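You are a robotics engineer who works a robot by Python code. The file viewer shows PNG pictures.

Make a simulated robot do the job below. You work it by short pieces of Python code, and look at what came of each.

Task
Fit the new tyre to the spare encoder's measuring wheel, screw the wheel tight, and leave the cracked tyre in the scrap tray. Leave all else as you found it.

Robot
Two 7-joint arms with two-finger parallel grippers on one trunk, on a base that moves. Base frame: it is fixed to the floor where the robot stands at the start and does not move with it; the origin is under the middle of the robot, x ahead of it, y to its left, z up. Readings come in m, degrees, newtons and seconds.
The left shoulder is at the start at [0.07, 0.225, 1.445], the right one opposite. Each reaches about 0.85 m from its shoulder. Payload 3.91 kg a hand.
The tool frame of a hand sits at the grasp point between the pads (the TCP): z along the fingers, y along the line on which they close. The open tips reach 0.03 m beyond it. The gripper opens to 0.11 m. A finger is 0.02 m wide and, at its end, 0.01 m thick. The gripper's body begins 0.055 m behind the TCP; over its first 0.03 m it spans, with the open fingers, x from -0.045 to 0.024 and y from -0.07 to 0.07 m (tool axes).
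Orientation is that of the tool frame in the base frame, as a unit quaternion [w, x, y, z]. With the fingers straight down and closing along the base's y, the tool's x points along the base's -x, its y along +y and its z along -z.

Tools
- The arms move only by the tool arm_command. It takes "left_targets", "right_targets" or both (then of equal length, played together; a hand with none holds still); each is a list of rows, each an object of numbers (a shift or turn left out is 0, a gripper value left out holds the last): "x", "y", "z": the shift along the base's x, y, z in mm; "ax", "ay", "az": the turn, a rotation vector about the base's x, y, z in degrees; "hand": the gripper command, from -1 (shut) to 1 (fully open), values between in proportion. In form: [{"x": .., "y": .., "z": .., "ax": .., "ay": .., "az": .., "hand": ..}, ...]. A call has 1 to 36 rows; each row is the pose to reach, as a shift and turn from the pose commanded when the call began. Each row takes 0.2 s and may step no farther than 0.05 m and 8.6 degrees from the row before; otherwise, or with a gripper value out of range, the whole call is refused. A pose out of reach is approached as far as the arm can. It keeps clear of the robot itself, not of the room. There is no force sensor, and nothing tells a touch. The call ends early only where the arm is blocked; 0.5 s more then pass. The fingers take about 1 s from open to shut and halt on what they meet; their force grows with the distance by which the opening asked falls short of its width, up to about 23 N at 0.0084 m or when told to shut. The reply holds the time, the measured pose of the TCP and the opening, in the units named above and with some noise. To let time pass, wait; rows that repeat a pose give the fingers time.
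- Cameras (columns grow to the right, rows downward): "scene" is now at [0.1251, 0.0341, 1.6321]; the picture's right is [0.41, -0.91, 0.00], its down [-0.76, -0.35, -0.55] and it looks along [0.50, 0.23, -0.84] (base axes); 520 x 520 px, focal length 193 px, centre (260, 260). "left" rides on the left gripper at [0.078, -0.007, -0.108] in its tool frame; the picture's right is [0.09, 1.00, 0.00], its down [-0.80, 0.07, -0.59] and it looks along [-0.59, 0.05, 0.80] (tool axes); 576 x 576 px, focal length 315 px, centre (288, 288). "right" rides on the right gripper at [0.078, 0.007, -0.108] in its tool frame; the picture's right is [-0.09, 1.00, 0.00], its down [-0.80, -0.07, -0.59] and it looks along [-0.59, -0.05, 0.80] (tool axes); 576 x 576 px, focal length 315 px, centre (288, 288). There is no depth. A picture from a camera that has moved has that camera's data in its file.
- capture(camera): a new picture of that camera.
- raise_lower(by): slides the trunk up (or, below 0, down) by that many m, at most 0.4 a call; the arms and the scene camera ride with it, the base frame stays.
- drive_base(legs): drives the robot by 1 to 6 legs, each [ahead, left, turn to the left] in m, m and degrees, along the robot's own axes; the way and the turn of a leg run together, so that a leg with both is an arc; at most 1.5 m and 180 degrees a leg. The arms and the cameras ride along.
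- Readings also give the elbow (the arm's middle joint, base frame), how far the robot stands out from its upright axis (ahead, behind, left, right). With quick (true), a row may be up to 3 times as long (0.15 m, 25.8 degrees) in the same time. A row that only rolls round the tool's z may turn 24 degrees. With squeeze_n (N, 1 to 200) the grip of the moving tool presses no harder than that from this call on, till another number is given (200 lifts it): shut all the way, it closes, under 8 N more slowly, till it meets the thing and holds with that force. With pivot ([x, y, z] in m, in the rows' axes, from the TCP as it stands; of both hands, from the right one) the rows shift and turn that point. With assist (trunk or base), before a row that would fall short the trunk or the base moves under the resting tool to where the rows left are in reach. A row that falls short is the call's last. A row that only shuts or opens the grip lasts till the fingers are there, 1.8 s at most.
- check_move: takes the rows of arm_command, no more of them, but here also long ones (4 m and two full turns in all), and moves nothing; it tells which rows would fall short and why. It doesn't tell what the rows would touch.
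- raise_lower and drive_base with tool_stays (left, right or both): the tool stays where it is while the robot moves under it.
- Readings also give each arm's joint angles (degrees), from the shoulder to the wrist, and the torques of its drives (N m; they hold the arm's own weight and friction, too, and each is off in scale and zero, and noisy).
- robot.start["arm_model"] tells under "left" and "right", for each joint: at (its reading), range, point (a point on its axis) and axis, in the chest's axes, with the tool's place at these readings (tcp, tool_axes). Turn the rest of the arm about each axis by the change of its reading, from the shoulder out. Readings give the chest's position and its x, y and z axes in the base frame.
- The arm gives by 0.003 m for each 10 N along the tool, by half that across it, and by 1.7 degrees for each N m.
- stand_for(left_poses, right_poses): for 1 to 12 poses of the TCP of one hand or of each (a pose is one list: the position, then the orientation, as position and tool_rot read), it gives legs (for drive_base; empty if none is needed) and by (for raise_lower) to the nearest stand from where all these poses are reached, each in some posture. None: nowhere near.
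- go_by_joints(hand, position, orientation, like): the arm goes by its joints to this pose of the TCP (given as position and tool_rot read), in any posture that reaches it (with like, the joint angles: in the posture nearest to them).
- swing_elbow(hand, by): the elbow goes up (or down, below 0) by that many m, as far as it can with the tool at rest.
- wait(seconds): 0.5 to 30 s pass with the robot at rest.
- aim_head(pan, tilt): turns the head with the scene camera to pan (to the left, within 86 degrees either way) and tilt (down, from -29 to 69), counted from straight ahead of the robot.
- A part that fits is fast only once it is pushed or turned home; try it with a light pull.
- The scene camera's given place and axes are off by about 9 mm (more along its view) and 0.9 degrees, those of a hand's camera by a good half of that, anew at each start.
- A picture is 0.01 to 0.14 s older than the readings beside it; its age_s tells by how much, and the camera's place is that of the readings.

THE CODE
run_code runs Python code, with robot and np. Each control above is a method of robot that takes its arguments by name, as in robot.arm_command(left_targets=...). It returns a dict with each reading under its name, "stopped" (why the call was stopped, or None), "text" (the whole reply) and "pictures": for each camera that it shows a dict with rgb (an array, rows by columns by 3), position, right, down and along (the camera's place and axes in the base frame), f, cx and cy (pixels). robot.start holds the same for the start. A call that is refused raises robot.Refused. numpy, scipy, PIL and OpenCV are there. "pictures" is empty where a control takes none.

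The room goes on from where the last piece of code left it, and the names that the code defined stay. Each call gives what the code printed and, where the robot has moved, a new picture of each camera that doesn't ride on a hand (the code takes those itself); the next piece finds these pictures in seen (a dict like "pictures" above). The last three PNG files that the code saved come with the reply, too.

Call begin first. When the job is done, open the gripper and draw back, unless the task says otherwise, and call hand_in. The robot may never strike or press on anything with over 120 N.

Request:
begin()

```text
The code runs in /workdir/runs/start0.
t: 0.0
left_position: [0.3962, 0.2896, 1.1758]
left_tool_rot: [0.0, 0.0, 1.0, -0.001]
left_gripper_width: 0.1099
left_joint angles: [-41.6, 125.6, 29.5, 123.3, -61.1, 12.1, 147.7]
left_joint torques: [11.15, 5.62, 5.03, -3.65, 0.03, 0.23, 0.13]
left_elbow: [0.2028, 0.4626, 1.5697]
right_position: [0.369, -0.0693, 1.077]
right_tool_rot: [0.0, 0.0, 1.0, -0.001]
right_gripper_width: 0.1098
right_joint angles: [-6.0, -1.5, -23.6, 118.0, -9.7, -113.3, 32.3]
right_joint torques: [6.67, -3.59, -1.01, 7.5, 0.03, 0.0, 0.04]
right_elbow: [0.0597, -0.2094, 1.1428]
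trunk travel left (down, up): [-0.94, 0.0]
robot x, y, heading: [0.0001, 0.0013, 0.1]
stands out: [0.447, 0.265, 0.546, 0.283]
chest position: [0.005, 0.0006, 1.4451]
chest axes: [[1.0, 0.0, -0.0029], [0.0, 1.0, -0.0013], [0.0029, 0.0013, 1.0]]
head pan, tilt: [24.4, 56.8]
at 0 s; pictures: scene
```

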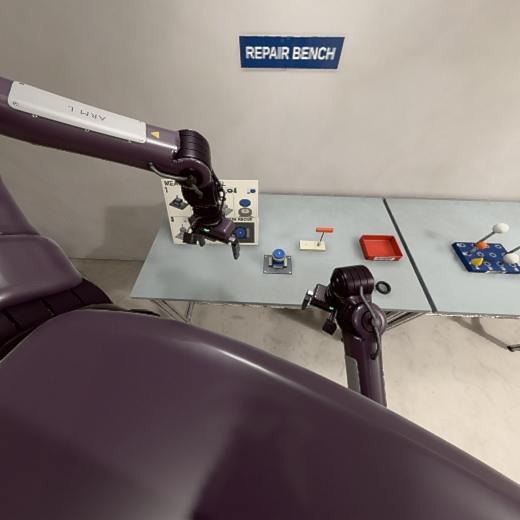

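```python
from PIL import Image
import cv2
print(robot.start.keys())
print(robot.start['arm_model'])
def save(p,name,scale=1,crop=None):
    im=p['rgb'] if isinstance(p,dict) else p
    if crop: im=im[crop[1]:crop[3],crop[0]:crop[2]]
    im=Image.fromarray(im)
    if scale!=1: im=im.resize((int(im.width*scale),int(im.height*scale)),Image.LANCZOS)
    im.save(name)
s=robot.start['pictures']['scene']
print({k:v for k,v in s.items() if k!='rgb'})
save(s,'s.png',3,(130,150,470,330))
for c in ['left','right']:
    r=robot.capture(camera=c)
    p=r['pictures'][c]
    print({k:v for k,v in p.items() if k!='rgb'})
    save(p,c+'.png',1.5)
```

```text
dict_keys(['stopped', 'text', 't', 'left_position', 'left_tool_rot', 'left_gripper_width', 'left_joint angles', 'left_joint torques', 'left_elbow', 'right_position', 'right_tool_rot', 'right_gripper_width', 'right_joint angles', 'right_joint torques', 'right_elbow', 'trunk travel left (down, up)', 'robot x, y, heading', 'stands out', 'chest position', 'chest axes', 'head pan, tilt', 'pictures', 'arm_model'])
{'left': {'at': [-41.58, 125.57, 29.54, 123.25, -61.11, 12.12, 147.7], 'range': [[-66.0, 170.0], [-23.0, 147.0], [-147.0, 147.0], [2.0, 144.0], [-84.0, 84.0], [-115.0, 115.0], [-172.0, 172.0]], 'point': [[0.0658, 0.1531, 0.0006], [0.0658, 0.2231, 0.0007], [0.1005, 0.2962, 0.04], [0.1996, 0.4612, 0.1264], [0.3747, 0.2764, -0.0033], [0.3884, 0.2848, -0.0765], [0.3887, 0.2849, -0.1315]], 'axis': [[0.0, -1.0, -0.0013], [0.75, 0.0009, -0.6615], [-0.3848, -0.8128, -0.4374], [-0.0984, 0.5073, -0.8562], [-0.8251, -0.5226, -0.2148], [-0.5347, 0.845, -0.0022], [-0.0055, -0.0008, 1.0]], 'slides': [False, False, False, False, False, False, False], 'tcp': [0.3895, 0.285, -0.2665], 'tool_axes': [[-1.0, -0.0004, -0.0055], [-0.0004, 1.0, 0.0008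], [0.0055, 0.0008, -1.0]]}, 'right': {'at': [-6.03, -1.52, -23.56, 118.01, -9.73, -113.27, 32.27], 'range': [[-66.0, 170.0], [-23.0, 147.0], [-147.0, 147.0], [2.0, 144.0], [-84.0, 84.0], [-115.0, 115.0], [-172.0, 172.0]], 'point': [[0.0658, -0.1569, 0.0002], [0.0658, -0.2269, 0.0001], [0.0566, -0.2244, -0.0894], [0.0535, -0.2106, -0.2999], [0.3036, -0.1095, -0.2059], [0.3617, -0.0727, -0.1759], [0.362, -0.0727, -0.2309]], 'axis': [[0.0, -1.0, -0.0013], [-0.9948, -0.0001, 0.1021], [-0.1021, 0.0278, -0.9944], [0.3951, -0.9162, -0.0662], [0.3386, 0.2123, -0.9167], [0.5338, -0.8456, 0.0013], [0.005, 0.0016, -1.0]], 'slides': [False, False, False, False, False, False, False], 'tcp': [0.3627, -0.0724, -0.3659], 'tool_axes': [[-1.0, 0.0001, -0.005], [0.0001, 1.0, 0.0016], [0.005, 0.0016, -1.0]]}}
{'position': array([0.1251, 0.0341, 1.6321]), 'right': array([ 0.4127, -0.9109,  0.    ]), 'down': array([-0.7636, -0.3459, -0.5452]), 'along': array([ 0.4966,  0.225 , -0.8383]), 'f': 192.9, 'cx': 260.0, 'cy': 260.0, 'age_s': 0.088}
{'position': array([0.3167, 0.2804, 1.2832]), 'right': array([-8.820e-02,  9.961e-01, -7.000e-04]), 'down': array([0.8013, 0.0714, 0.594 ]), 'along': array([ 0.5917,  0.0518, -0.8045]), 'f': 314.6, 'cx': 288.0, 'cy': 288.0, 'age_s': 0.095}
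{'position': array([ 0.2917, -0.0624,  1.1854]), 'right': array([ 8.780e-02,  9.961e-01, -8.000e-04]), 'down': array([ 0.801 , -0.0701,  0.5945]), 'along': array([ 0.5921, -0.0528, -0.8041]), 'f': 314.6, 'cx': 288.0, 'cy': 288.0, 'age_s': 0.092}
at 0 s; pictures: s.png, left.png, right.png
```

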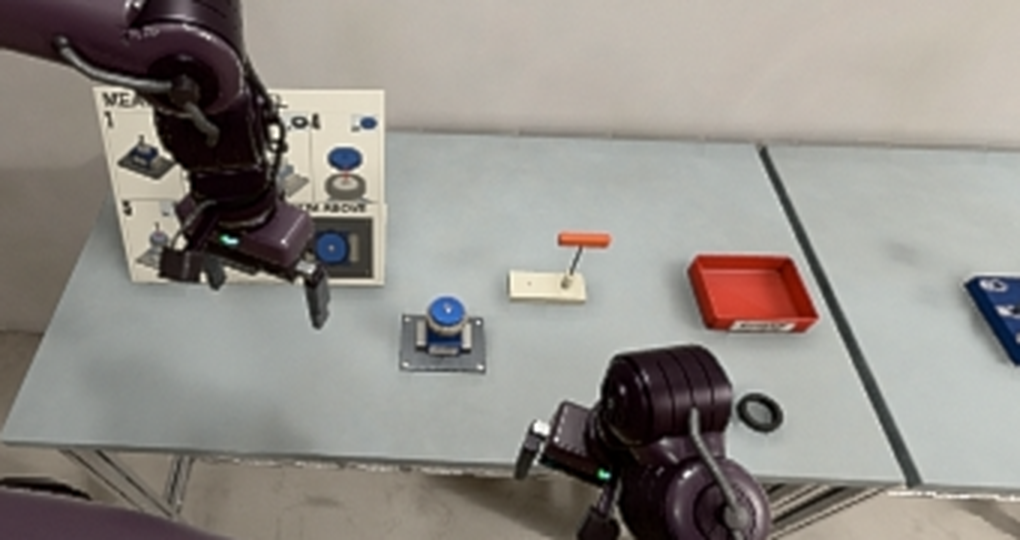

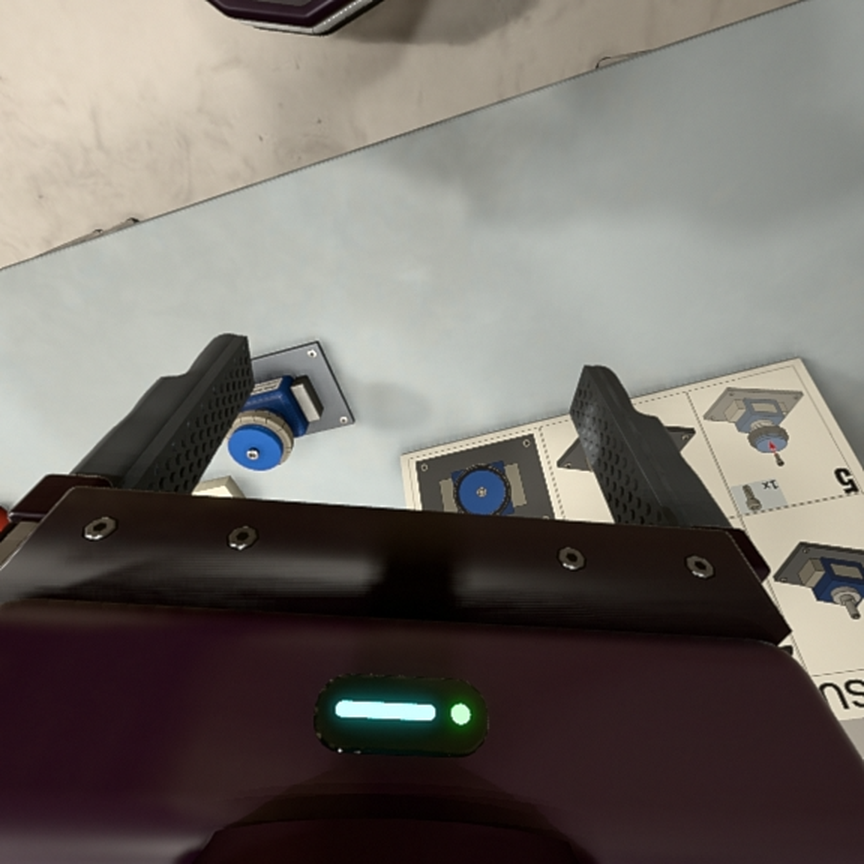

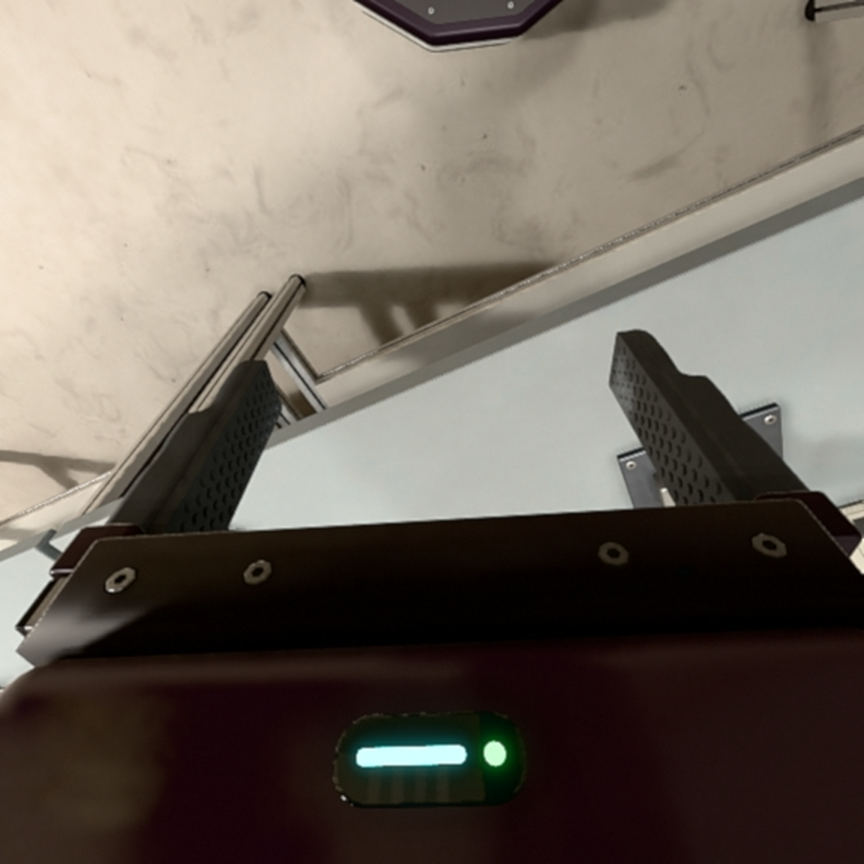

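```python
from scipy.spatial.transform import Rotation as Rot
np.set_printoptions(precision=4,suppress=True)
def ray(p,u,v):
    d=np.array(p['along'])+np.array(p['right'])*(u-p['cx'])/p['f']+np.array(p['down'])*(v-p['cy'])/p['f']
    return np.array(p['position']),d/np.linalg.norm(d)
def tri(obs):
    A=np.zeros((3,3));b=np.zeros(3)
    rs=[ray(*o) for o in obs]
    for o,d in rs:
        M=np.eye(3)-np.outer(d,d);A+=M;b+=M@o
    x=np.linalg.solve(A,b)
    return x,[float(np.linalg.norm(np.cross(x-o,d))) for o,d in rs]
def onz(p,u,v,z):
    o,d=ray(p,u,v);return o+d*(z-o[2])/d[2]
def proj(p,X):
    d=np.array(X)-p['position'];z=d@p['along']
    return np.array([p['cx']+p['f']*(d@p['right'])/z,p['cy']+p['f']*(d@p['down'])/z])
L0=robot.capture(camera='left')['pictures']['left'];R0=robot.capture(camera='right')['pictures']['right']
S0=s
def sc(x,y): return (S0,130+x/3,150+y/3)
print(tri([sc(446,310),(L0,168,302)]))
print(tri([sc(401,371),(L0,318/1.5,342/1.5),(R0,778/1.5,404/1.5)]))
print(tri([sc(384,284),(L0,401/1.5,455/1.5)]))
print(tri([sc(132,281),(L0,800/1.5,359/1.5)]))
```

```text
(array([0.575 , 0.153 , 0.9783]), [0.0006438327691618623, 0.0006438327691619659])
(array([0.518 , 0.1913, 0.8739]), [0.0034659014676832966, 0.0036248602634584193, 0.0007372625540167674])
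(array([0.6349, 0.2757, 0.8973]), [0.001166319643055414, 0.001166319643055403])
(array([0.5946, 0.8533, 0.6521]), [0.00274366885582307, 0.0027436688558228122])
at 0 s; pictures: none, as the robot has not moved
```

```python
for n,(x,y) in dict(edgeL=(3,441),edgeR=(905,484),backR=(762,146),plate1=(401,371),plate2=(487,373),plate3=(485,318),plate4=(403,315),blk1=(510,302),blk2=(585,304),tyre=(760,412),tray1=(708,331),tray2=(816,333),card1=(132,281),card2=(384,284)).items():
    print(n,onz(*sc(x,y),0.88))
save(L0['rgb'][::-1,::-1].copy(),'l.png',3,(0,130,450,380))
```

```text
edgeL [0.1842 0.6466 0.88  ]
edgeR [ 0.6304 -0.4842  0.88  ]
backR [ 1.2615 -0.2493  0.88  ]
plate1 [0.5113 0.1912 0.88  ]
plate2 [0.5607 0.074  0.88  ]
plate3 [0.6527 0.1093 0.88  ]
plate4 [0.6048 0.2289 0.88  ]
blk1 [0.6986 0.0831 0.88  ]
blk2 [ 0.7443 -0.0273  0.88  ]
tyre [ 0.6609 -0.2998  0.88  ]
tray1 [ 0.7722 -0.2134  0.88  ]
tray2 [ 0.8372 -0.3659  0.88  ]
card1 [0.4833 0.6611 0.88  ]
card2 [0.6483 0.2819 0.88  ]
at 0 s; pictures: l.png
```

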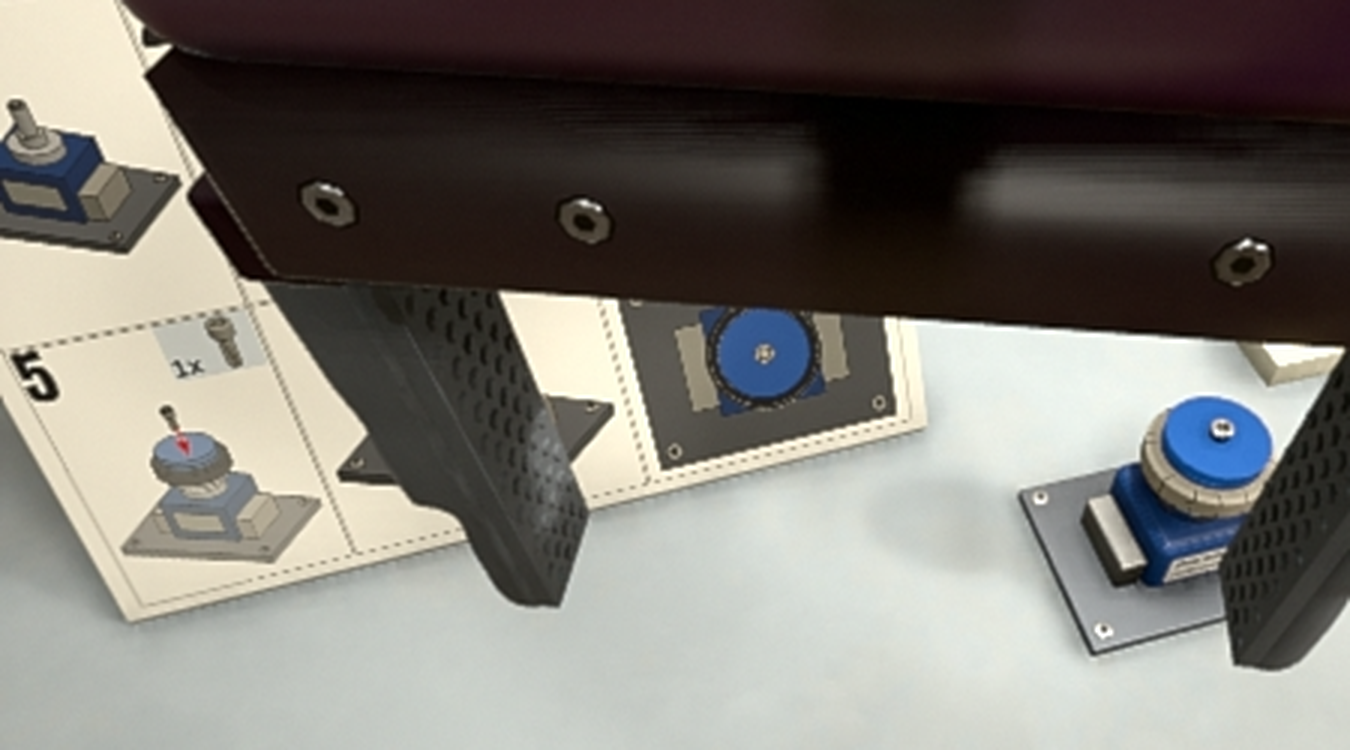

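```python
def q2R(q): return Rot.from_quat([q[1],q[2],q[3],q[0]])
def R2q(R):
    q=R.as_quat();return [float(q[3]),float(q[0]),float(q[1]),float(q[2])]
RD=Rot.from_matrix(np.diag([-1.,1,-1]))
def ori(yaw=0,pitch=0,roll=0):
    return Rot.from_euler('z',yaw,degrees=True)*Rot.from_euler('y',-pitch,degrees=True)*RD*Rot.from_euler('z',roll,degrees=True)
CMD={}
last=robot.start
def sync(r,hands=('left','right')):
    for h in hands: CMD[h]=[np.array(r[h+'_position']),q2R(r[h+'_tool_rot'])]
sync(robot.start)
CMD['left'][1]=RD;CMD['right'][1]=RD
def mkrows(h,way,step=0.04,astep=7):
    p0,R0_=CMD[h];rows=[];p,R=p0,R0_
    for w in way:
        p1=p if w[0] is None else np.array(w[0],float);R1=R if w[1] is None else w[1]
        g=w[2] if len(w)>2 else None
        rv=(R1*R.inv()).as_rotvec()
        n=max(1,int(np.ceil(np.linalg.norm(p1-p)/step-1e-6)),int(np.ceil(np.degrees(np.linalg.norm(rv))/astep-1e-6)))
        for i in range(1,n+1):
            t=i/n;pp=p+(p1-p)*t;RR=Rot.from_rotvec(rv*t)*R
            rows.append((pp,RR,g))
        p,R=p1,R1
    return rows
def torows(h,rows):
    p0,R0_=CMD[h];out=[]
    for pp,RR,g in rows:
        d=(pp-p0)*1000;a=np.degrees((RR*R0_.inv()).as_rotvec())
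        o=dict(x=float(d[0]),y=float(d[1]),z=float(d[2]),ax=float(a[0]),ay=float(a[1]),az=float(a[2]))
        if g is not None:o['hand']=float(g)
        out.append(o)
    return out
def show(r,h):
    p=np.array(r[h+'_position']);R=q2R(r[h+'_tool_rot'])
    print(h,'t',r['t'],'pos',p,'err mm',np.round((p-CMD[h][0])*1000,1),'rot err',np.round(np.degrees((R*CMD[h][1].inv()).as_rotvec()),1),'w',r[h+'_gripper_width'],'J',r[h+'_joint angles'],'stopped',r['stopped'])
def run(h,rows,verbose=True,**kw):
    global last
    for i in range(0,len(rows),36):
        ch=rows[i:i+36]
        r=robot.arm_command(**{h+'_targets':torows(h,ch)},**kw);last=r
        if r['stopped']:
            print('STOP',r['text']);CMD[h]=[ch[-1][0],ch[-1][1]];show(r,h);sync(r,[h]);return r
        CMD[h]=[ch[-1][0],ch[-1][1]]
    if verbose:show(r,h)
    return r
def move(h,p=None,R=None,g=None,step=0.04,astep=7,**kw):
    return run(h,mkrows(h,[(p,R,g)],step,astep),**kw)
def chk(h,way):
    rows=[(np.array(w[0],float),w[1],None) for w in way]
    r=robot.check_move(**{h+'_targets':torows(h,rows)});print(r['text']);return r
def cap(c):
    return robot.capture(camera=c)['pictures'][c]
def savef(p,name,scale=1.5,crop=None):
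    im=p['rgb']
    if crop: im=im[crop[1]:crop[3],crop[0]:crop[2]]
    save(im[::-1,::-1].copy(),name,scale)
chk('left',[([0.42,0.40,1.2],ori(21,35))])
```

```text
every row is in reach
at 0 s; pictures: scene
```

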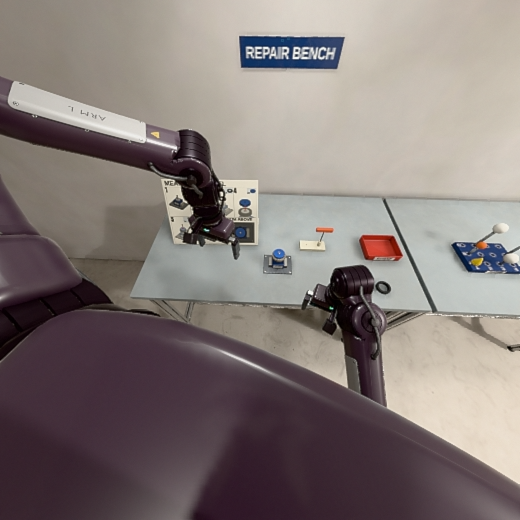

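```python
move('left',[0.44,0.41,1.2],ori(21,35))
p=cap('left');savef(p,'l.png',2)
```

```text
left t 2.3 pos [0.4378 0.4075 1.1986] err mm [-2.2 -2.5 -1.4] rot err [-0.1  0.1  0.1] w 0.1099 J [-21.7, 73.6, 26.1, 127.3, -76.5, -36.2, 132.3] stopped None
at 2 s; pictures: scene, l.png
```

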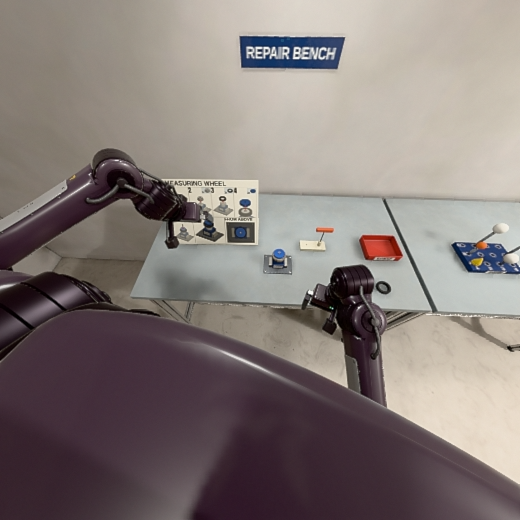

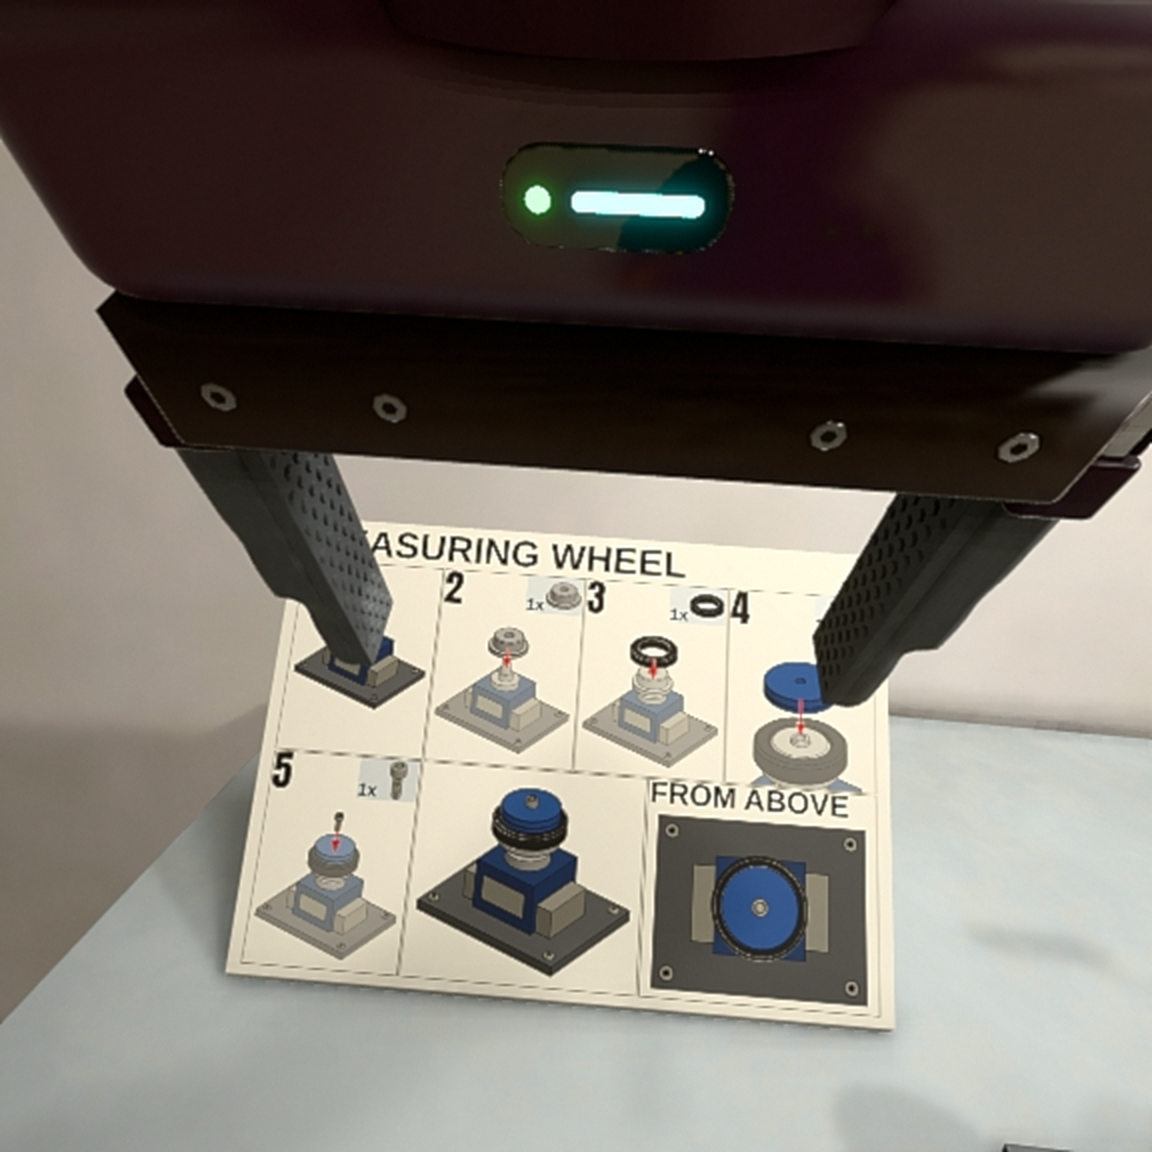

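```python
print(tri([(p,893/2*-1+576,576-1028/2),(L0,401/1.5,455/1.5)]))
print(tri([(p,576-227/2,576-972/2),(L0,800/1.5,359/1.5)]))
print(tri([(p,576-868/2,576-556/2),sc(384,90)]))
move('left',[0.50,0.44,1.17],ori(21,42))
p=cap('left');savef(p,'l.png',3,(60,0,520,340))
```

```text
(array([0.6749, 0.2755, 0.8505]), [0.0024971693177065005, 0.002497169317706666])
(array([0.5091, 0.6733, 0.8533]), [0.0012158105838590318, 0.0012158105838588871])
(array([0.7933, 0.3457, 1.1258]), [0.0008869136164668985, 0.0008869136164670402])
left t 3.9 pos [0.4985 0.4377 1.1694] err mm [-1.5 -2.3 -0.6] rot err [-0.2  0.   0.1] w 0.1099 J [-16.6, 76.7, 10.0, 116.3, -50.9, -39.5, 115.8] stopped None
at 4 s; pictures: scene, l.png
```

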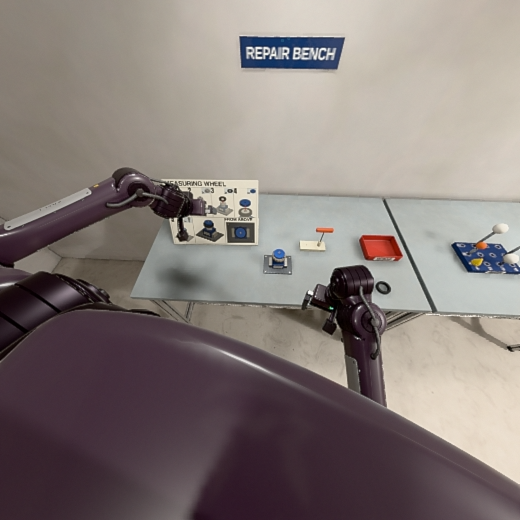

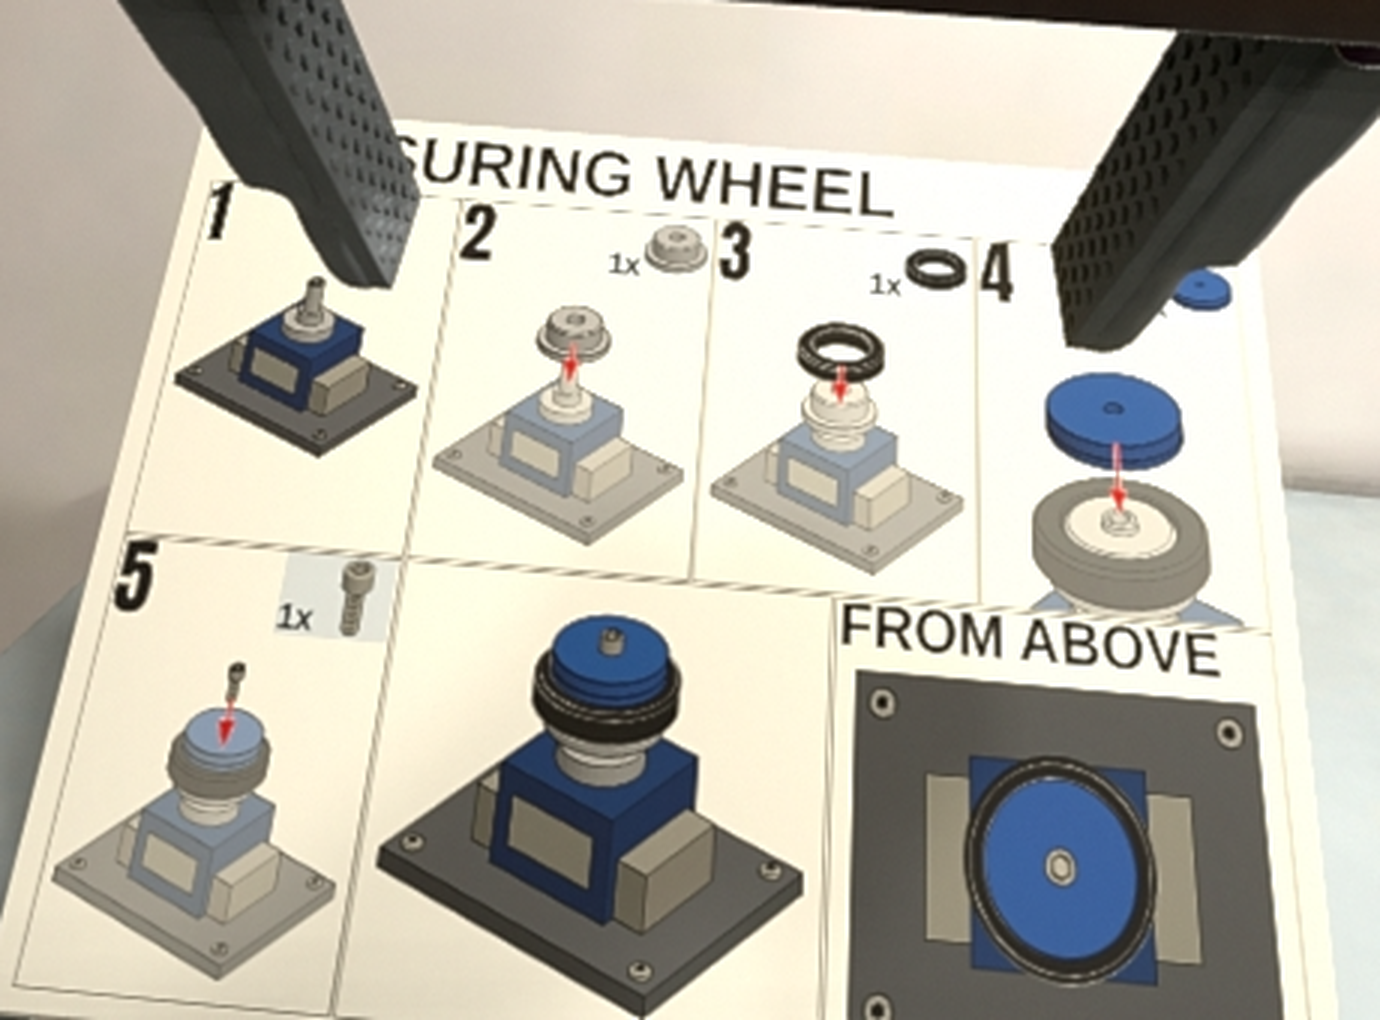

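```python
move('left',[0.38,0.32,1.2],ori(0,20))
move('right',[0.37,-0.2,1.15],ori(0,10))
r=robot.drive_base(legs=[[0,0,21.5],[0,-0.12,0]]);print(r['text']);sync(r)
r=robot.aim_head(pan=-10,tilt=50)
```

```text
left t 5.8 pos [0.3777 0.3187 1.2007] err mm [-2.3 -1.3  0.7] rot err [-0.2 -0.   0.2] w 0.1099 J [-18.1, 90.1, 20.9, 137.9, -78.1, -12.7, 136.7] stopped None
right t 6.9 pos [ 0.3667 -0.0715  1.0788] err mm [ -3.3 128.5 -71.2] rot err [-0.1 10.1 -0. ] w 0.1098 J [-6.1, -1.7, -23.1, 118.8, -9.7, -114.2, 31.7] stopped None
t: 9.9
left_position: [0.2809, 0.3202, 1.1998]
left_tool_rot: [0.17, -0.184, 0.968, 0.033]
left_gripper_width: 0.1099
left_joint angles: [-18.1, 89.9, 20.9, 137.7, -78.2, -12.8, 136.4]
left_joint torques: [7.25, 9.52, 5.8, -2.13, 0.46, -0.05, 0.11]
left_elbow: [-0.0655, 0.41, 1.4432]
right_position: [0.4113, -0.045, 1.0782]
right_tool_rot: [0.0, -0.186, 0.982, 0.001]
right_gripper_width: 0.1098
right_joint angles: [-6.0, -1.7, -23.2, 118.8, -9.7, -114.2, 31.8]
right_joint torques: [6.69, -3.23, -0.72, 7.12, 0.01, -0.11, 0.02]
right_elbow: [0.1741, -0.2859, 1.1379]
trunk travel left (down, up): [-0.936, 0.004]
robot x, y, heading: [0.0442, -0.1093, 21.5]
stands out: [0.419, 0.265, 0.593, 0.285]
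chest position: [0.0467, -0.109, 1.4412]
chest axes: [[0.9311, 0.3647, -0.0023], [-0.3647, 0.9311, 0.0002], [0.0022, 0.0006, 1.0]]
head pan, tilt: [24.4, 56.8]
at 11 s; pictures: scene
```

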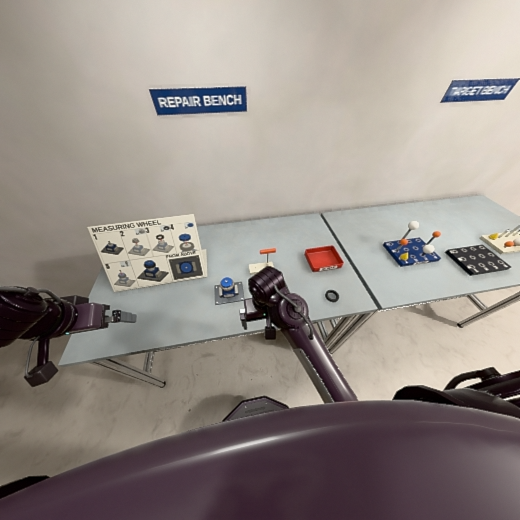

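```python
AM=robot.start['arm_model']
def fk(h,J,r=None):
    r=r or last
    m=AM[h];Rr=np.eye(3);t=np.zeros(3);pts=[]
    for i in range(7):
        a=np.array(m['axis'][i]);a=a/np.linalg.norm(a);p=np.array(m['point'][i])
        pts.append(Rr@p+t)
        Ri=Rot.from_rotvec(a*np.radians(J[i]-m['at'][i])).as_matrix()
        t=Rr@(p-Ri@p)+t;Rr=Rr@Ri
    C=np.array(r['chest axes']).T;c=np.array(r['chest position'])
    P=C@(Rr@np.array(m['tcp'])+t)+c
    Rt=C@Rr@np.array(m['tool_axes']).T
    return P,Rot.from_matrix(Rt),np.array([C@q+c for q in pts])
last=r
for h in ['left','right']:
    P,R,pts=fk(h,r[h+'_joint angles']);print(P,r[h+'_position'],R2q(R),r[h+'_tool_rot']);print(pts)
from scipy.optimize import least_squares
def ik(h,P,R,J0,r=None,w=0.0):
    rg=np.array(AM[h]['range']);J0=np.clip(np.array(J0,float),rg[:,0]+1,rg[:,1]-1)
    mid=rg.mean(1);half=(rg[:,1]-rg[:,0])/2
    def f(J):
        p,Rr,_=fk(h,J,r)
        return np.r_[(p-P)*1000,np.degrees((Rr*R.inv()).as_rotvec())*3,w*((J-mid)/half)**3, 0.002*(J-J0)]
    s=least_squares(f,J0,bounds=(rg[:,0],rg[:,1]))
    return s.x,np.linalg.norm(s.fun[:6])
def iks(h,P,R,n=12,r=None):
    rg=np.array(AM[h]['range']);out=[];rng=np.random.default_rng(0)
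    for i in range(n):
        J,e=ik(h,np.array(P),R,rng.uniform(rg[:,0],rg[:,1]),r,w=1.0)
        if e<1 and not any(np.abs(J-o).max()<10 for o in out): out.append(J)
    for J in out: print(np.round(J),'elbow',fk(h,J,r)[2][3],'margin',np.round(np.minimum(J-rg[:,0],rg[:,1]-J).min()))
    return out
YAW=21.5
TR=Rot.from_euler('z',YAW,degrees=True)
def T(a,l,z): return TR.apply([a,l,z])
def toT(p): return TR.inv().apply(p)
print(toT([0.575,0.153,0.97]),toT(r['chest position']))
iks('right',T(0.58,-0.07,1.12),ori(YAW,0))
```

```text
[0.2789 0.3196 1.201 ] [0.2794, 0.3216, 1.1993] [0.17215328781206776, -0.18343512121061067, 0.967299815667852, 0.03233988885081918] [0.171, -0.184, 0.967, 0.031]
[[ 0.053   0.0584  1.4408]
 [ 0.0274  0.1236  1.4408]
 [-0.0052  0.2074  1.4409]
 [-0.0633  0.4102  1.4423]
 [ 0.2006  0.3012  1.4521]
 [ 0.2178  0.2957  1.3794]
 [ 0.2355  0.3026  1.3277]]
[ 0.411  -0.0469  1.0786] [0.412, -0.045, 1.0778] [7.929187390724245e-05, -0.1865988353696141, 0.9824361609962666, -0.00024066246081405894] [0.0, -0.186, 0.982, 0.0]
[[ 0.1661 -0.2302  1.4409]
 [ 0.1917 -0.2953  1.4409]
 [ 0.1818 -0.2963  1.3514]
 [ 0.1732 -0.2847  1.141 ]
 [ 0.3699 -0.1016  1.2378]
 [ 0.4109 -0.0468  1.2686]
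 [ 0.4109 -0.0469  1.2136]]
[ 0.5911 -0.0684  0.97  ] [ 0.0047 -0.118   1.4406]
[  93.  -16. -121.   37.  -72.   27.  146.] elbow [ 0.4191 -0.0987  1.446 ] margin 7.0
[  42.  -19.  -27.   58.   21. -104.   12.] elbow [ 0.3408 -0.1219  1.2457] margin 4.0
at 11 s; pictures: none, as the robot has not moved
```

```python
def scan(h,P,R,n=30,r=None):
    rg=np.array(AM[h]['range']);out=[];rng=np.random.default_rng(1)
    for i in range(n):
        J,e=ik(h,np.array(P),R,rng.uniform(rg[:,0],rg[:,1]),r,w=0)
        if e<1 and not any(np.abs(J-o).max()<6 for o in out): out.append(J)
    out.sort(key=lambda J:fk(h,J,r)[2][3][2])
    for J in out: print(np.round(J),'elbowT',np.round(toT(fk(h,J,r)[2][3]),2),'margin',np.round(np.minimum(J-rg[:,0],rg[:,1]-J).min()))
    return out
scan('right',T(0.58,-0.07,1.08),ori(YAW,0));print()
scan('right',T(0.58,-0.25,1.08),ori(YAW,0));print()
scan('right',T(0.45,-0.25,1.08),ori(YAW,0));print()
```

```text
[ 40. -19. -22.  55.   0. -99.  28.] elbowT [ 0.26 -0.24  1.24] margin 4.0
[ 41. -19. -17.  54. -20. -98.  45.] elbowT [ 0.27 -0.24  1.24] margin 4.0
[ 43. -19. -13.  50. -37. -98.  60.] elbowT [ 0.28 -0.24  1.25] margin 4.0
[ 43. -21. -28.  49.  38. -98.  -3.] elbowT [ 0.27 -0.23  1.25] margin 2.0
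[ 51. -19. -11.  39. -60. -94.  81.] elbowT [ 0.3  -0.25  1.28] margin 4.0
[ 78. -23. -69.   4. -80. -26. 112.] elbowT [ 0.33 -0.21  1.39] margin 0.0
[  81.  -23. -104.   13.  -79.    8.  127.] elbowT [ 0.33 -0.21  1.39] margin 0.0
[  90.  -18. -128.   35.  -66.   30.  150.] elbowT [ 0.35 -0.24  1.43] margin 5.0
[  92.  -18. -134.   39.  -60.   35.  156.] elbowT [ 0.35 -0.24  1.44] margin 5.0
[  97.  -19. -144.   46.  -47.   41.  168.] elbowT [ 0.35 -0.24  1.46] margin 3.0

[  30.   -5.  -11.   76.    7. -106.    6.] elbowT [ 0.24 -0.32  1.19] margin 9.0
[  31.   -9.    2.   73.  -32. -107.   34.] elbowT [ 0.24 -0.3   1.2 ] margin 8.0
[  34.   -1.  -23.   72.   42. -108.  -20.] elbowT [ 0.25 -0.33  1.2 ] margin 7.0
[  40.  -15.   20.   60.  -76. -115.   68.] elbowT [ 0.27 -0.28  1.23] margin 0.0
[ 77.  18. -85.  57. -84. -11. 127.] elbowT [ 0.35 -0.42  1.38] margin 0.0
[ 80.  18. -91.  58. -81.  -6. 129.] elbowT [ 0.36 -0.42  1.39] margin 3.0
[  84.   18. -100.   60.  -77.    1.  132.] elbowT [ 0.36 -0.42  1.41] margin 7.0
[  89.   17. -109.   62.  -72.    8.  136.] elbowT [ 0.36 -0.42  1.43] margin 12.0
[ 100.   13. -131.   68.  -56.   23.  148.] elbowT [ 0.36 -0.4   1.48] margin 16.0

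[   9.    6.  -24.  106.   23. -114.    1.] elbowT [ 0.14 -0.37  1.15] margin 1.0
[   6.  -11.   -3.  106.  -27. -115.   29.] elbowT [ 0.12 -0.29  1.15] margin 0.0
[ 75.  35. -89.  98. -84. -13. 152.] elbowT [ 0.32 -0.5   1.38] margin 0.0
[ 81.  35. -97.  99. -79.  -9. 153.] elbowT [ 0.32 -0.5   1.4 ] margin 5.0
[  89.   33. -108.  100.  -72.   -4.  156.] elbowT [ 0.33 -0.49  1.43] margin 12.0
[  95.   32. -115.  101.  -67.    0.  158.] elbowT [ 0.33 -0.49  1.46] margin 14.0
[ 100.   29. -122.  102.  -62.    3.  161.] elbowT [ 0.34 -0.48  1.48] margin 11.0
at 11 s; pictures: none, as the robot has not moved
```

```python
for z in [0.1,0.2,0.3]: print(onz(R0,435/1.5,50/1.5,z),onz(L0,325/1.5,33/1.5,z))
print(tri([(R0,435/1.5,50/1.5),(L0,325/1.5,33/1.5)]))
import copy
def fake(a,l,z=1.441):
    return {'chest axes':TR.as_matrix().T.tolist(),'chest position':T(a,l,z)}
f=fake(0.05,0.0)
for yw,pt in [(-90,90),(-60,90),(-60,70),(-45,70),(-90,70)]:
    print(yw,pt)
    scan('left',T(0.59,-0.07,0.95),ori(YAW+yw,pt,180),n=14,r=f)
```

```text
[ 0.2446 -0.0537  0.1   ] [0.2571 0.0681 0.1   ]
[ 0.249  -0.0545  0.2   ] [0.2621 0.0861 0.2   ]
[ 0.2533 -0.0553  0.3   ] [0.2672 0.104  0.3   ]
(array([ 0.2203, -0.0487, -0.5515]), [0.003954935485096402, 0.003954935485096398])
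-90 90
-60 90
[ 26.   1. -35.  31. -37.  39. 172.] elbowT [0.26 0.22 1.18] margin 0.0
[  35.   -2. -105.   17.   51.   37.  -98.] elbowT [0.28 0.19 1.19] margin 15.0
[ 33. -23.  96.  20. -49. -63.  79.] elbowT [0.27 0.12 1.2 ] margin 0.0
[ 46. -11. 147.  11.  53. -54. -28.] elbowT [0.32 0.18 1.22] margin 0.0
[ 51. -23. 129.  32.  35. -74.  -7.] elbowT [0.33 0.12 1.26] margin 0.0
-60 70
[ 16.   1. -21.  55. -40.   0. 172.] elbowT [0.22 0.22 1.16] margin 0.0
[ 15. -23.  29.  50. -53. -33. 132.] elbowT [0.21 0.12 1.18] margin 0.0
[  59.   12. -133.   56.   36.    3.  -94.] elbowT [0.36 0.27 1.28] margin 14.0
[  63.    6. -147.   54.   43.   -3.  -83.] elbowT [0.38 0.25 1.29] margin 0.0
-45 70
[  6.  -3. -21.  65. -23.  -3. 172.] elbowT [0.17 0.2  1.15] margin 0.0
[  4. -23.  12.  62. -38. -17. 142.] elbowT [0.15 0.11 1.17] margin 0.0
[  64.    5. -147.   61.   41.  -24.  -81.] elbowT [0.38 0.24 1.3 ] margin 0.0
-90 70
[ 41. -23.  69.  26. -19. -79.  71.] elbowT [0.31 0.12 1.23] margin 0.0
[  51.    1. -123.   21.   29.   54. -100.] elbowT [0.34 0.21 1.25] margin 19.0
[ 48. -23.  79.  23.  26. -76.  28.] elbowT [0.33 0.12 1.26] margin 0.0
[ 52. -13.  89.   5.  36. -65.  17.] elbowT [0.35 0.18 1.26] margin 3.0
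at 11 s; pictures: none, as the robot has not moved
```

```python
def best(h,P,R,r,n=10):
    rg=np.array(AM[h]['range']);out=[];rng=np.random.default_rng(0)
    for i in range(n):
        J,e=ik(h,np.array(P),R,rng.uniform(rg[:,0],rg[:,1]),r,w=2.0)
        if e<1 and not any(np.abs(J-o).max()<15 for o in out): out.append(J)
    return [(np.round(J).astype(int).tolist(),int(np.minimum(J-rg[:,0],rg[:,1]-J).min())) for J in out if np.minimum(J-rg[:,0],rg[:,1]-J).min()>3]
for a,l,z in [(0.09,0.0,1.44),(0.09,0.05,1.44),(0.09,0.03,1.36)]:
    f=fake(a,l,z);print(a,l,z)
    print(' R key',best('right',T(0.59,-0.07,1.07),ori(YAW),f))
    print(' R low',best('right',T(0.59,-0.07,0.96),ori(YAW),f))
    print(' L',best('left',T(0.59,-0.07,0.95),ori(YAW-65,70,180),f))
```

```text
0.09 0.0 1.44
 R key [([90, 17, -111, 81, -69, 3, 155], 14)]
 R low [([68, 14, -98, 64, -69, -13, 138], 15), ([15, -5, -18, 76, -5, -92, 24], 17)]
 L [([44, 23, -100, 67, 13, 14, -126], 46), ([9, -7, -3, 59, -53, -13, 157], 14)]
0.09 0.05 1.44
 R key [([91, 25, -112, 86, -69, 3, 151], 15)]
 R low [([69, 22, -99, 69, -67, -12, 136], 16), ([13, -3, -16, 79, 15, -93, 2], 19)]
 L [([44, 16, -100, 62, 13, 11, -125], 38), ([10, -10, -8, 55, -47, -12, 156], 12)]
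0.09 0.03 1.36
 R key [([105, 22, -117, 91, -69, 14, 158], 14)]
 R low [([85, 22, -109, 80, -69, -1, 149], 15)]
 L [([50, 27, -97, 83, 6, 3, -125], 47), ([5, -9, -7, 77, -52, -22, 169], 3)]
at 11 s; pictures: none, as the robot has not moved
```

```python
def run(h,rows,verbose=True,**kw):
    global last
    for i in range(0,len(rows),36):
        ch=rows[i:i+36]
        r=robot.arm_command(**{h+'_targets':torows(h,ch)},**kw);last=r
        CMD[h]=[ch[-1][0],ch[-1][1]]
        e=np.linalg.norm(np.array(r[h+'_position'])-CMD[h][0]);ea=np.degrees((q2R(r[h+'_tool_rot'])*CMD[h][1].inv()).magnitude())
        if r['stopped'] or e>0.008 or ea>4 or not r['text'].startswith('t:'):
            print('!!',r['text'].split('\nt:')[0][:600] if not r['text'].startswith('t:') else '', e,ea);show(r,h)
            if r['stopped'] or e>0.008 or ea>4:
                sync(r,[h]);raise RuntimeError('short')
    if verbose:show(r,h)
    return r
def show(r,h):
    p=np.array(r[h+'_position']);R=q2R(r[h+'_tool_rot'])
    print(h,'t',r['t'],'T',toT(p),'err',np.round(toT(p-CMD[h][0])*1000,1),'rot',np.round(toT(np.degrees((R*CMD[h][1].inv()).as_rotvec())),1),'w',r[h+'_gripper_width'],'J',r[h+'_joint angles'],'stopped',r['stopped'])
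def gj(h,P,R,like=None):
    global last
    kw={} if like is None else dict(like=[float(x) for x in like])
    r=robot.go_by_joints(hand=h,position=[float(x) for x in P],orientation=R2q(R),**kw);last=r
    CMD[h]=[np.array(P),R];show(r,h);return r
r=robot.drive_base(legs=[[0.085,0.135,0]]);print(r['text']);sync(r);last=r
print(toT(r['chest position']))
print(best('right',T(0.55,-0.2,1.2),ori(YAW,0),r))
```

```text
t: 13.3
left_position: [0.3102, 0.4804, 1.1992]
left_tool_rot: [0.171, -0.184, 0.967, 0.031]
left_gripper_width: 0.1099
left_joint angles: [-18.1, 90.1, 20.9, 137.9, -78.1, -12.7, 136.8]
left_joint torques: [7.26, 9.75, 5.71, -1.96, 0.45, 0.01, 0.12]
left_elbow: [-0.0342, 0.5687, 1.4448]
right_position: [0.4413, 0.1126, 1.0775]
right_tool_rot: [-0.001, -0.185, 0.983, -0.001]
right_gripper_width: 0.1098
right_joint angles: [-6.1, -1.7, -23.1, 118.9, -9.7, -114.2, 31.7]
right_joint torques: [6.19, -3.27, -0.4, 7.2, 0.0, 0.07, -0.05]
right_elbow: [0.2003, -0.1285, 1.1422]
trunk travel left (down, up): [-0.936, 0.004]
robot x, y, heading: [0.0736, 0.0464, 21.5]
stands out: [0.42, 0.265, 0.597, 0.281]
chest position: [0.0763, 0.0502, 1.4416]
chest axes: [[0.9315, 0.3636, -0.0031], [-0.3637, 0.9315, -0.0027], [0.0019, 0.0036, 1.0]]
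head pan, tilt: [-9.9, 49.9]
[0.0894 0.0187 1.4416]
[([119, 44, -123, 107, -72, 16, 150], 12), ([-52, 142, 44, 109, -62, 21, 154], 5)]
at 13 s; pictures: scene
```

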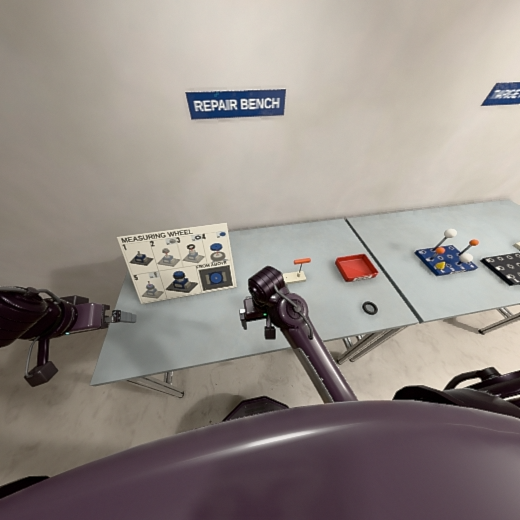

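```python
CMD['right'][1]=ori(YAW,0)
chk('right',[(T(0.46,-0.07,1.078),ori(YAW,25)),(T(0.48,-0.15,1.15),ori(YAW,40))])
print(best('right',T(0.52,-0.2,1.17),ori(YAW,20),last))
```

```text
every row is in reach
[([104, 60, -110, 127, -71, -18, 155], 12), ([-51, 132, 39, 129, -53, -11, 161], 11)]
at 13 s; pictures: scene
```

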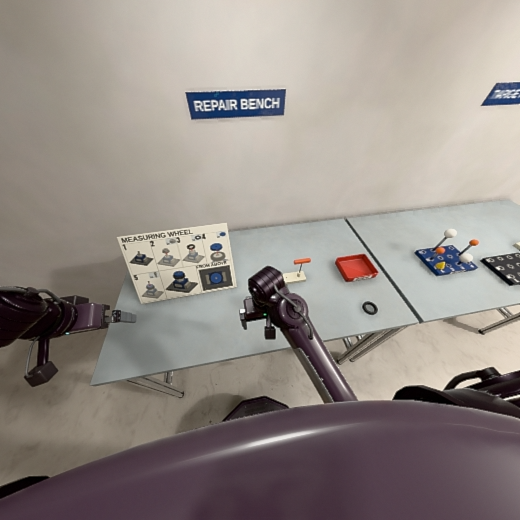

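```python
move('right',T(0.46,-0.07,1.078),ori(YAW,25))
move('right',T(0.48,-0.2,1.19),ori(YAW,50))
gj('right',T(0.50,-0.22,1.19),ori(YAW,10),like=[104,55,-110,120,-71,-10,155])
p=cap('right');savef(p,'r.png',2)
```

```text
right t 14.7 T [ 0.4592 -0.07    1.0793] err [-0.8  0.   1.3] rot [ 0.1  0.2 -0.1] w 0.1098 J [-5.7, 26.0, -36.5, 129.2, -11.8, -89.6, 55.5] stopped None
!!  0.03372113746964365 5.51056968132042
right t 17.4 T [ 0.4782 -0.1732  1.1696] err [ -1.8  26.8 -20.4] rot [ 0.2  5.5 -0.3] w 0.1098 J [13.4, 56.5, -29.2, 144.2, -76.8, -67.6, 134.8] stopped None
Traceback (most recent call last):
  File "code14", line 3, in <module>
    move('right',T(0.48,-0.2,1.19),ori(YAW,50))
    ~~~~^^^^^^^^^^^^^^^^^^^^^^^^^^^^^^^^^^^^^^^
  File "code4", line 48, in move
    return run(h,mkrows(h,[(p,R,g)],step,astep),**kw)
  File "code12", line 12, in run
    sync(r,[h]);raise RuntimeError('short')
                ^^^^^^^^^^^^^^^^^^^^^^^^^^^
RuntimeError: short
at 17 s; pictures: scene
```

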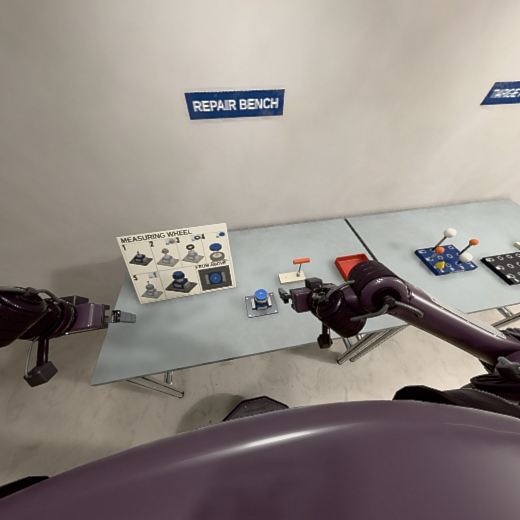

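```python
gj('right',T(0.50,-0.22,1.19),ori(YAW,10),like=[104,55,-110,120,-71,-10,155])
p=cap('right');savef(p,'r.png',2)
```

```text
right t 21.2 T [ 0.4993 -0.2193  1.1895] err [-0.7  0.7 -0.5] rot [-0.2 -0.1 -0.2] w 0.1098 J [111.4, 61.1, -111.7, 126.6, -77.3, -2.7, 154.1] stopped None
at 21 s; pictures: scene, r.png
```

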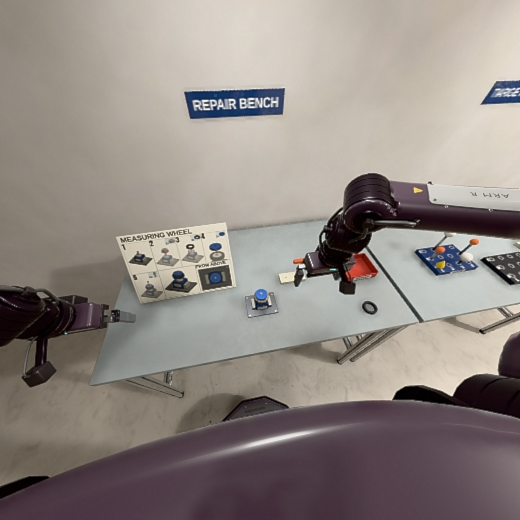

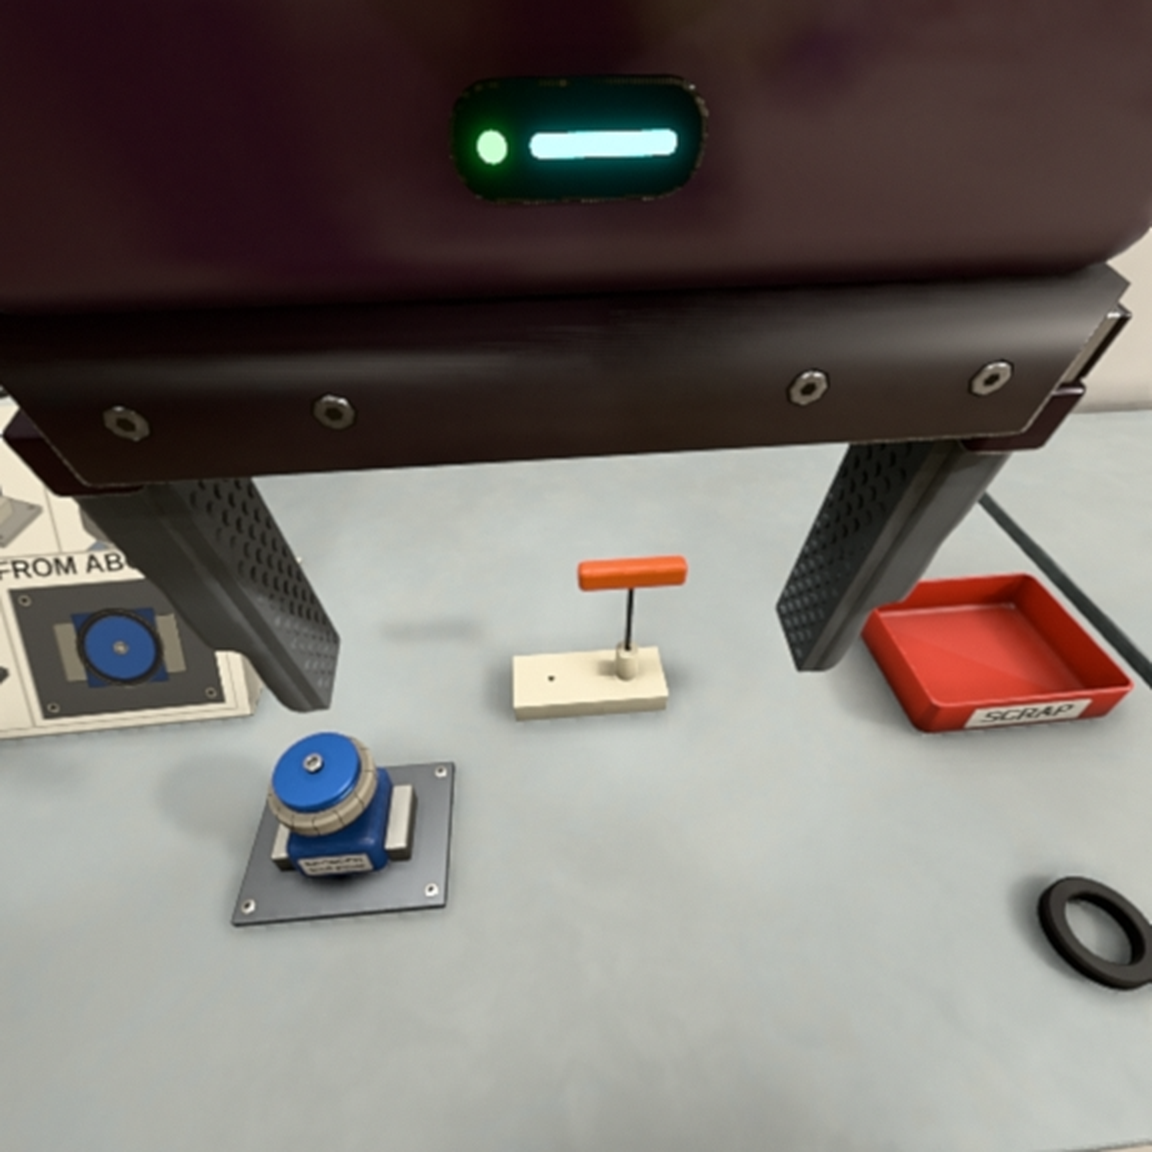

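```python
PICS={}
def shot(c,name=None,n=4):
    global last
    rs=[robot.capture(camera=c) for i in range(n)]
    last=rs[-1]
    ps=[r['pictures'][c] for r in rs]
    p=dict(ps[-1])
    p['rgb']=np.mean([q['rgb'].astype(float) for q in ps],0).round().astype(np.uint8)
    for k in ['position','right','down','along']: p[k]=np.mean([q[k] for q in ps],0)
    p['cam']=c
    if c!='scene':
        p['tcp']=np.mean([r[c+'_position'] for r in rs],0)
        p['R']=Rot.concatenate([q2R(r[c+'_tool_rot']) for r in rs]).mean()
        p['J']=np.mean([r[c+'_joint angles'] for r in rs],0)
        p['cmd']=(CMD[c][0].copy(),CMD[c][1])
        p['w']=np.mean([r[c+'_gripper_width'] for r in rs])
    p['rs']=[{k:v for k,v in r.items() if k!='pictures'} for r in rs]
    p['campos']=[q['position'] for q in ps]
    if name:PICS[name]=p
    return p
p=shot('right','r0',6)
for r,cp in zip(p['rs'],p['campos']): print(r['t'],r['right_position'],r['right_tool_rot'],cp,r['right_joint torques'])
move('right',T(0.56,-0.07,1.05),ori(YAW,0))
p=shot('right','r1');savef(p,'r.png',3,(90,0,490,340))
```

```text
Traceback (most recent call last):
  File "code16", line 22, in <module>
    p=shot('right','r0',6)
  File "code16", line 13, in shot
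    p['tcp']=np.mean([r[c+'_position'] for r in rs],0)
                      ~^^^^^^^^^^^^^^^
KeyError: 'right_position'
at 21 s; pictures: none, as the robot has not moved
```

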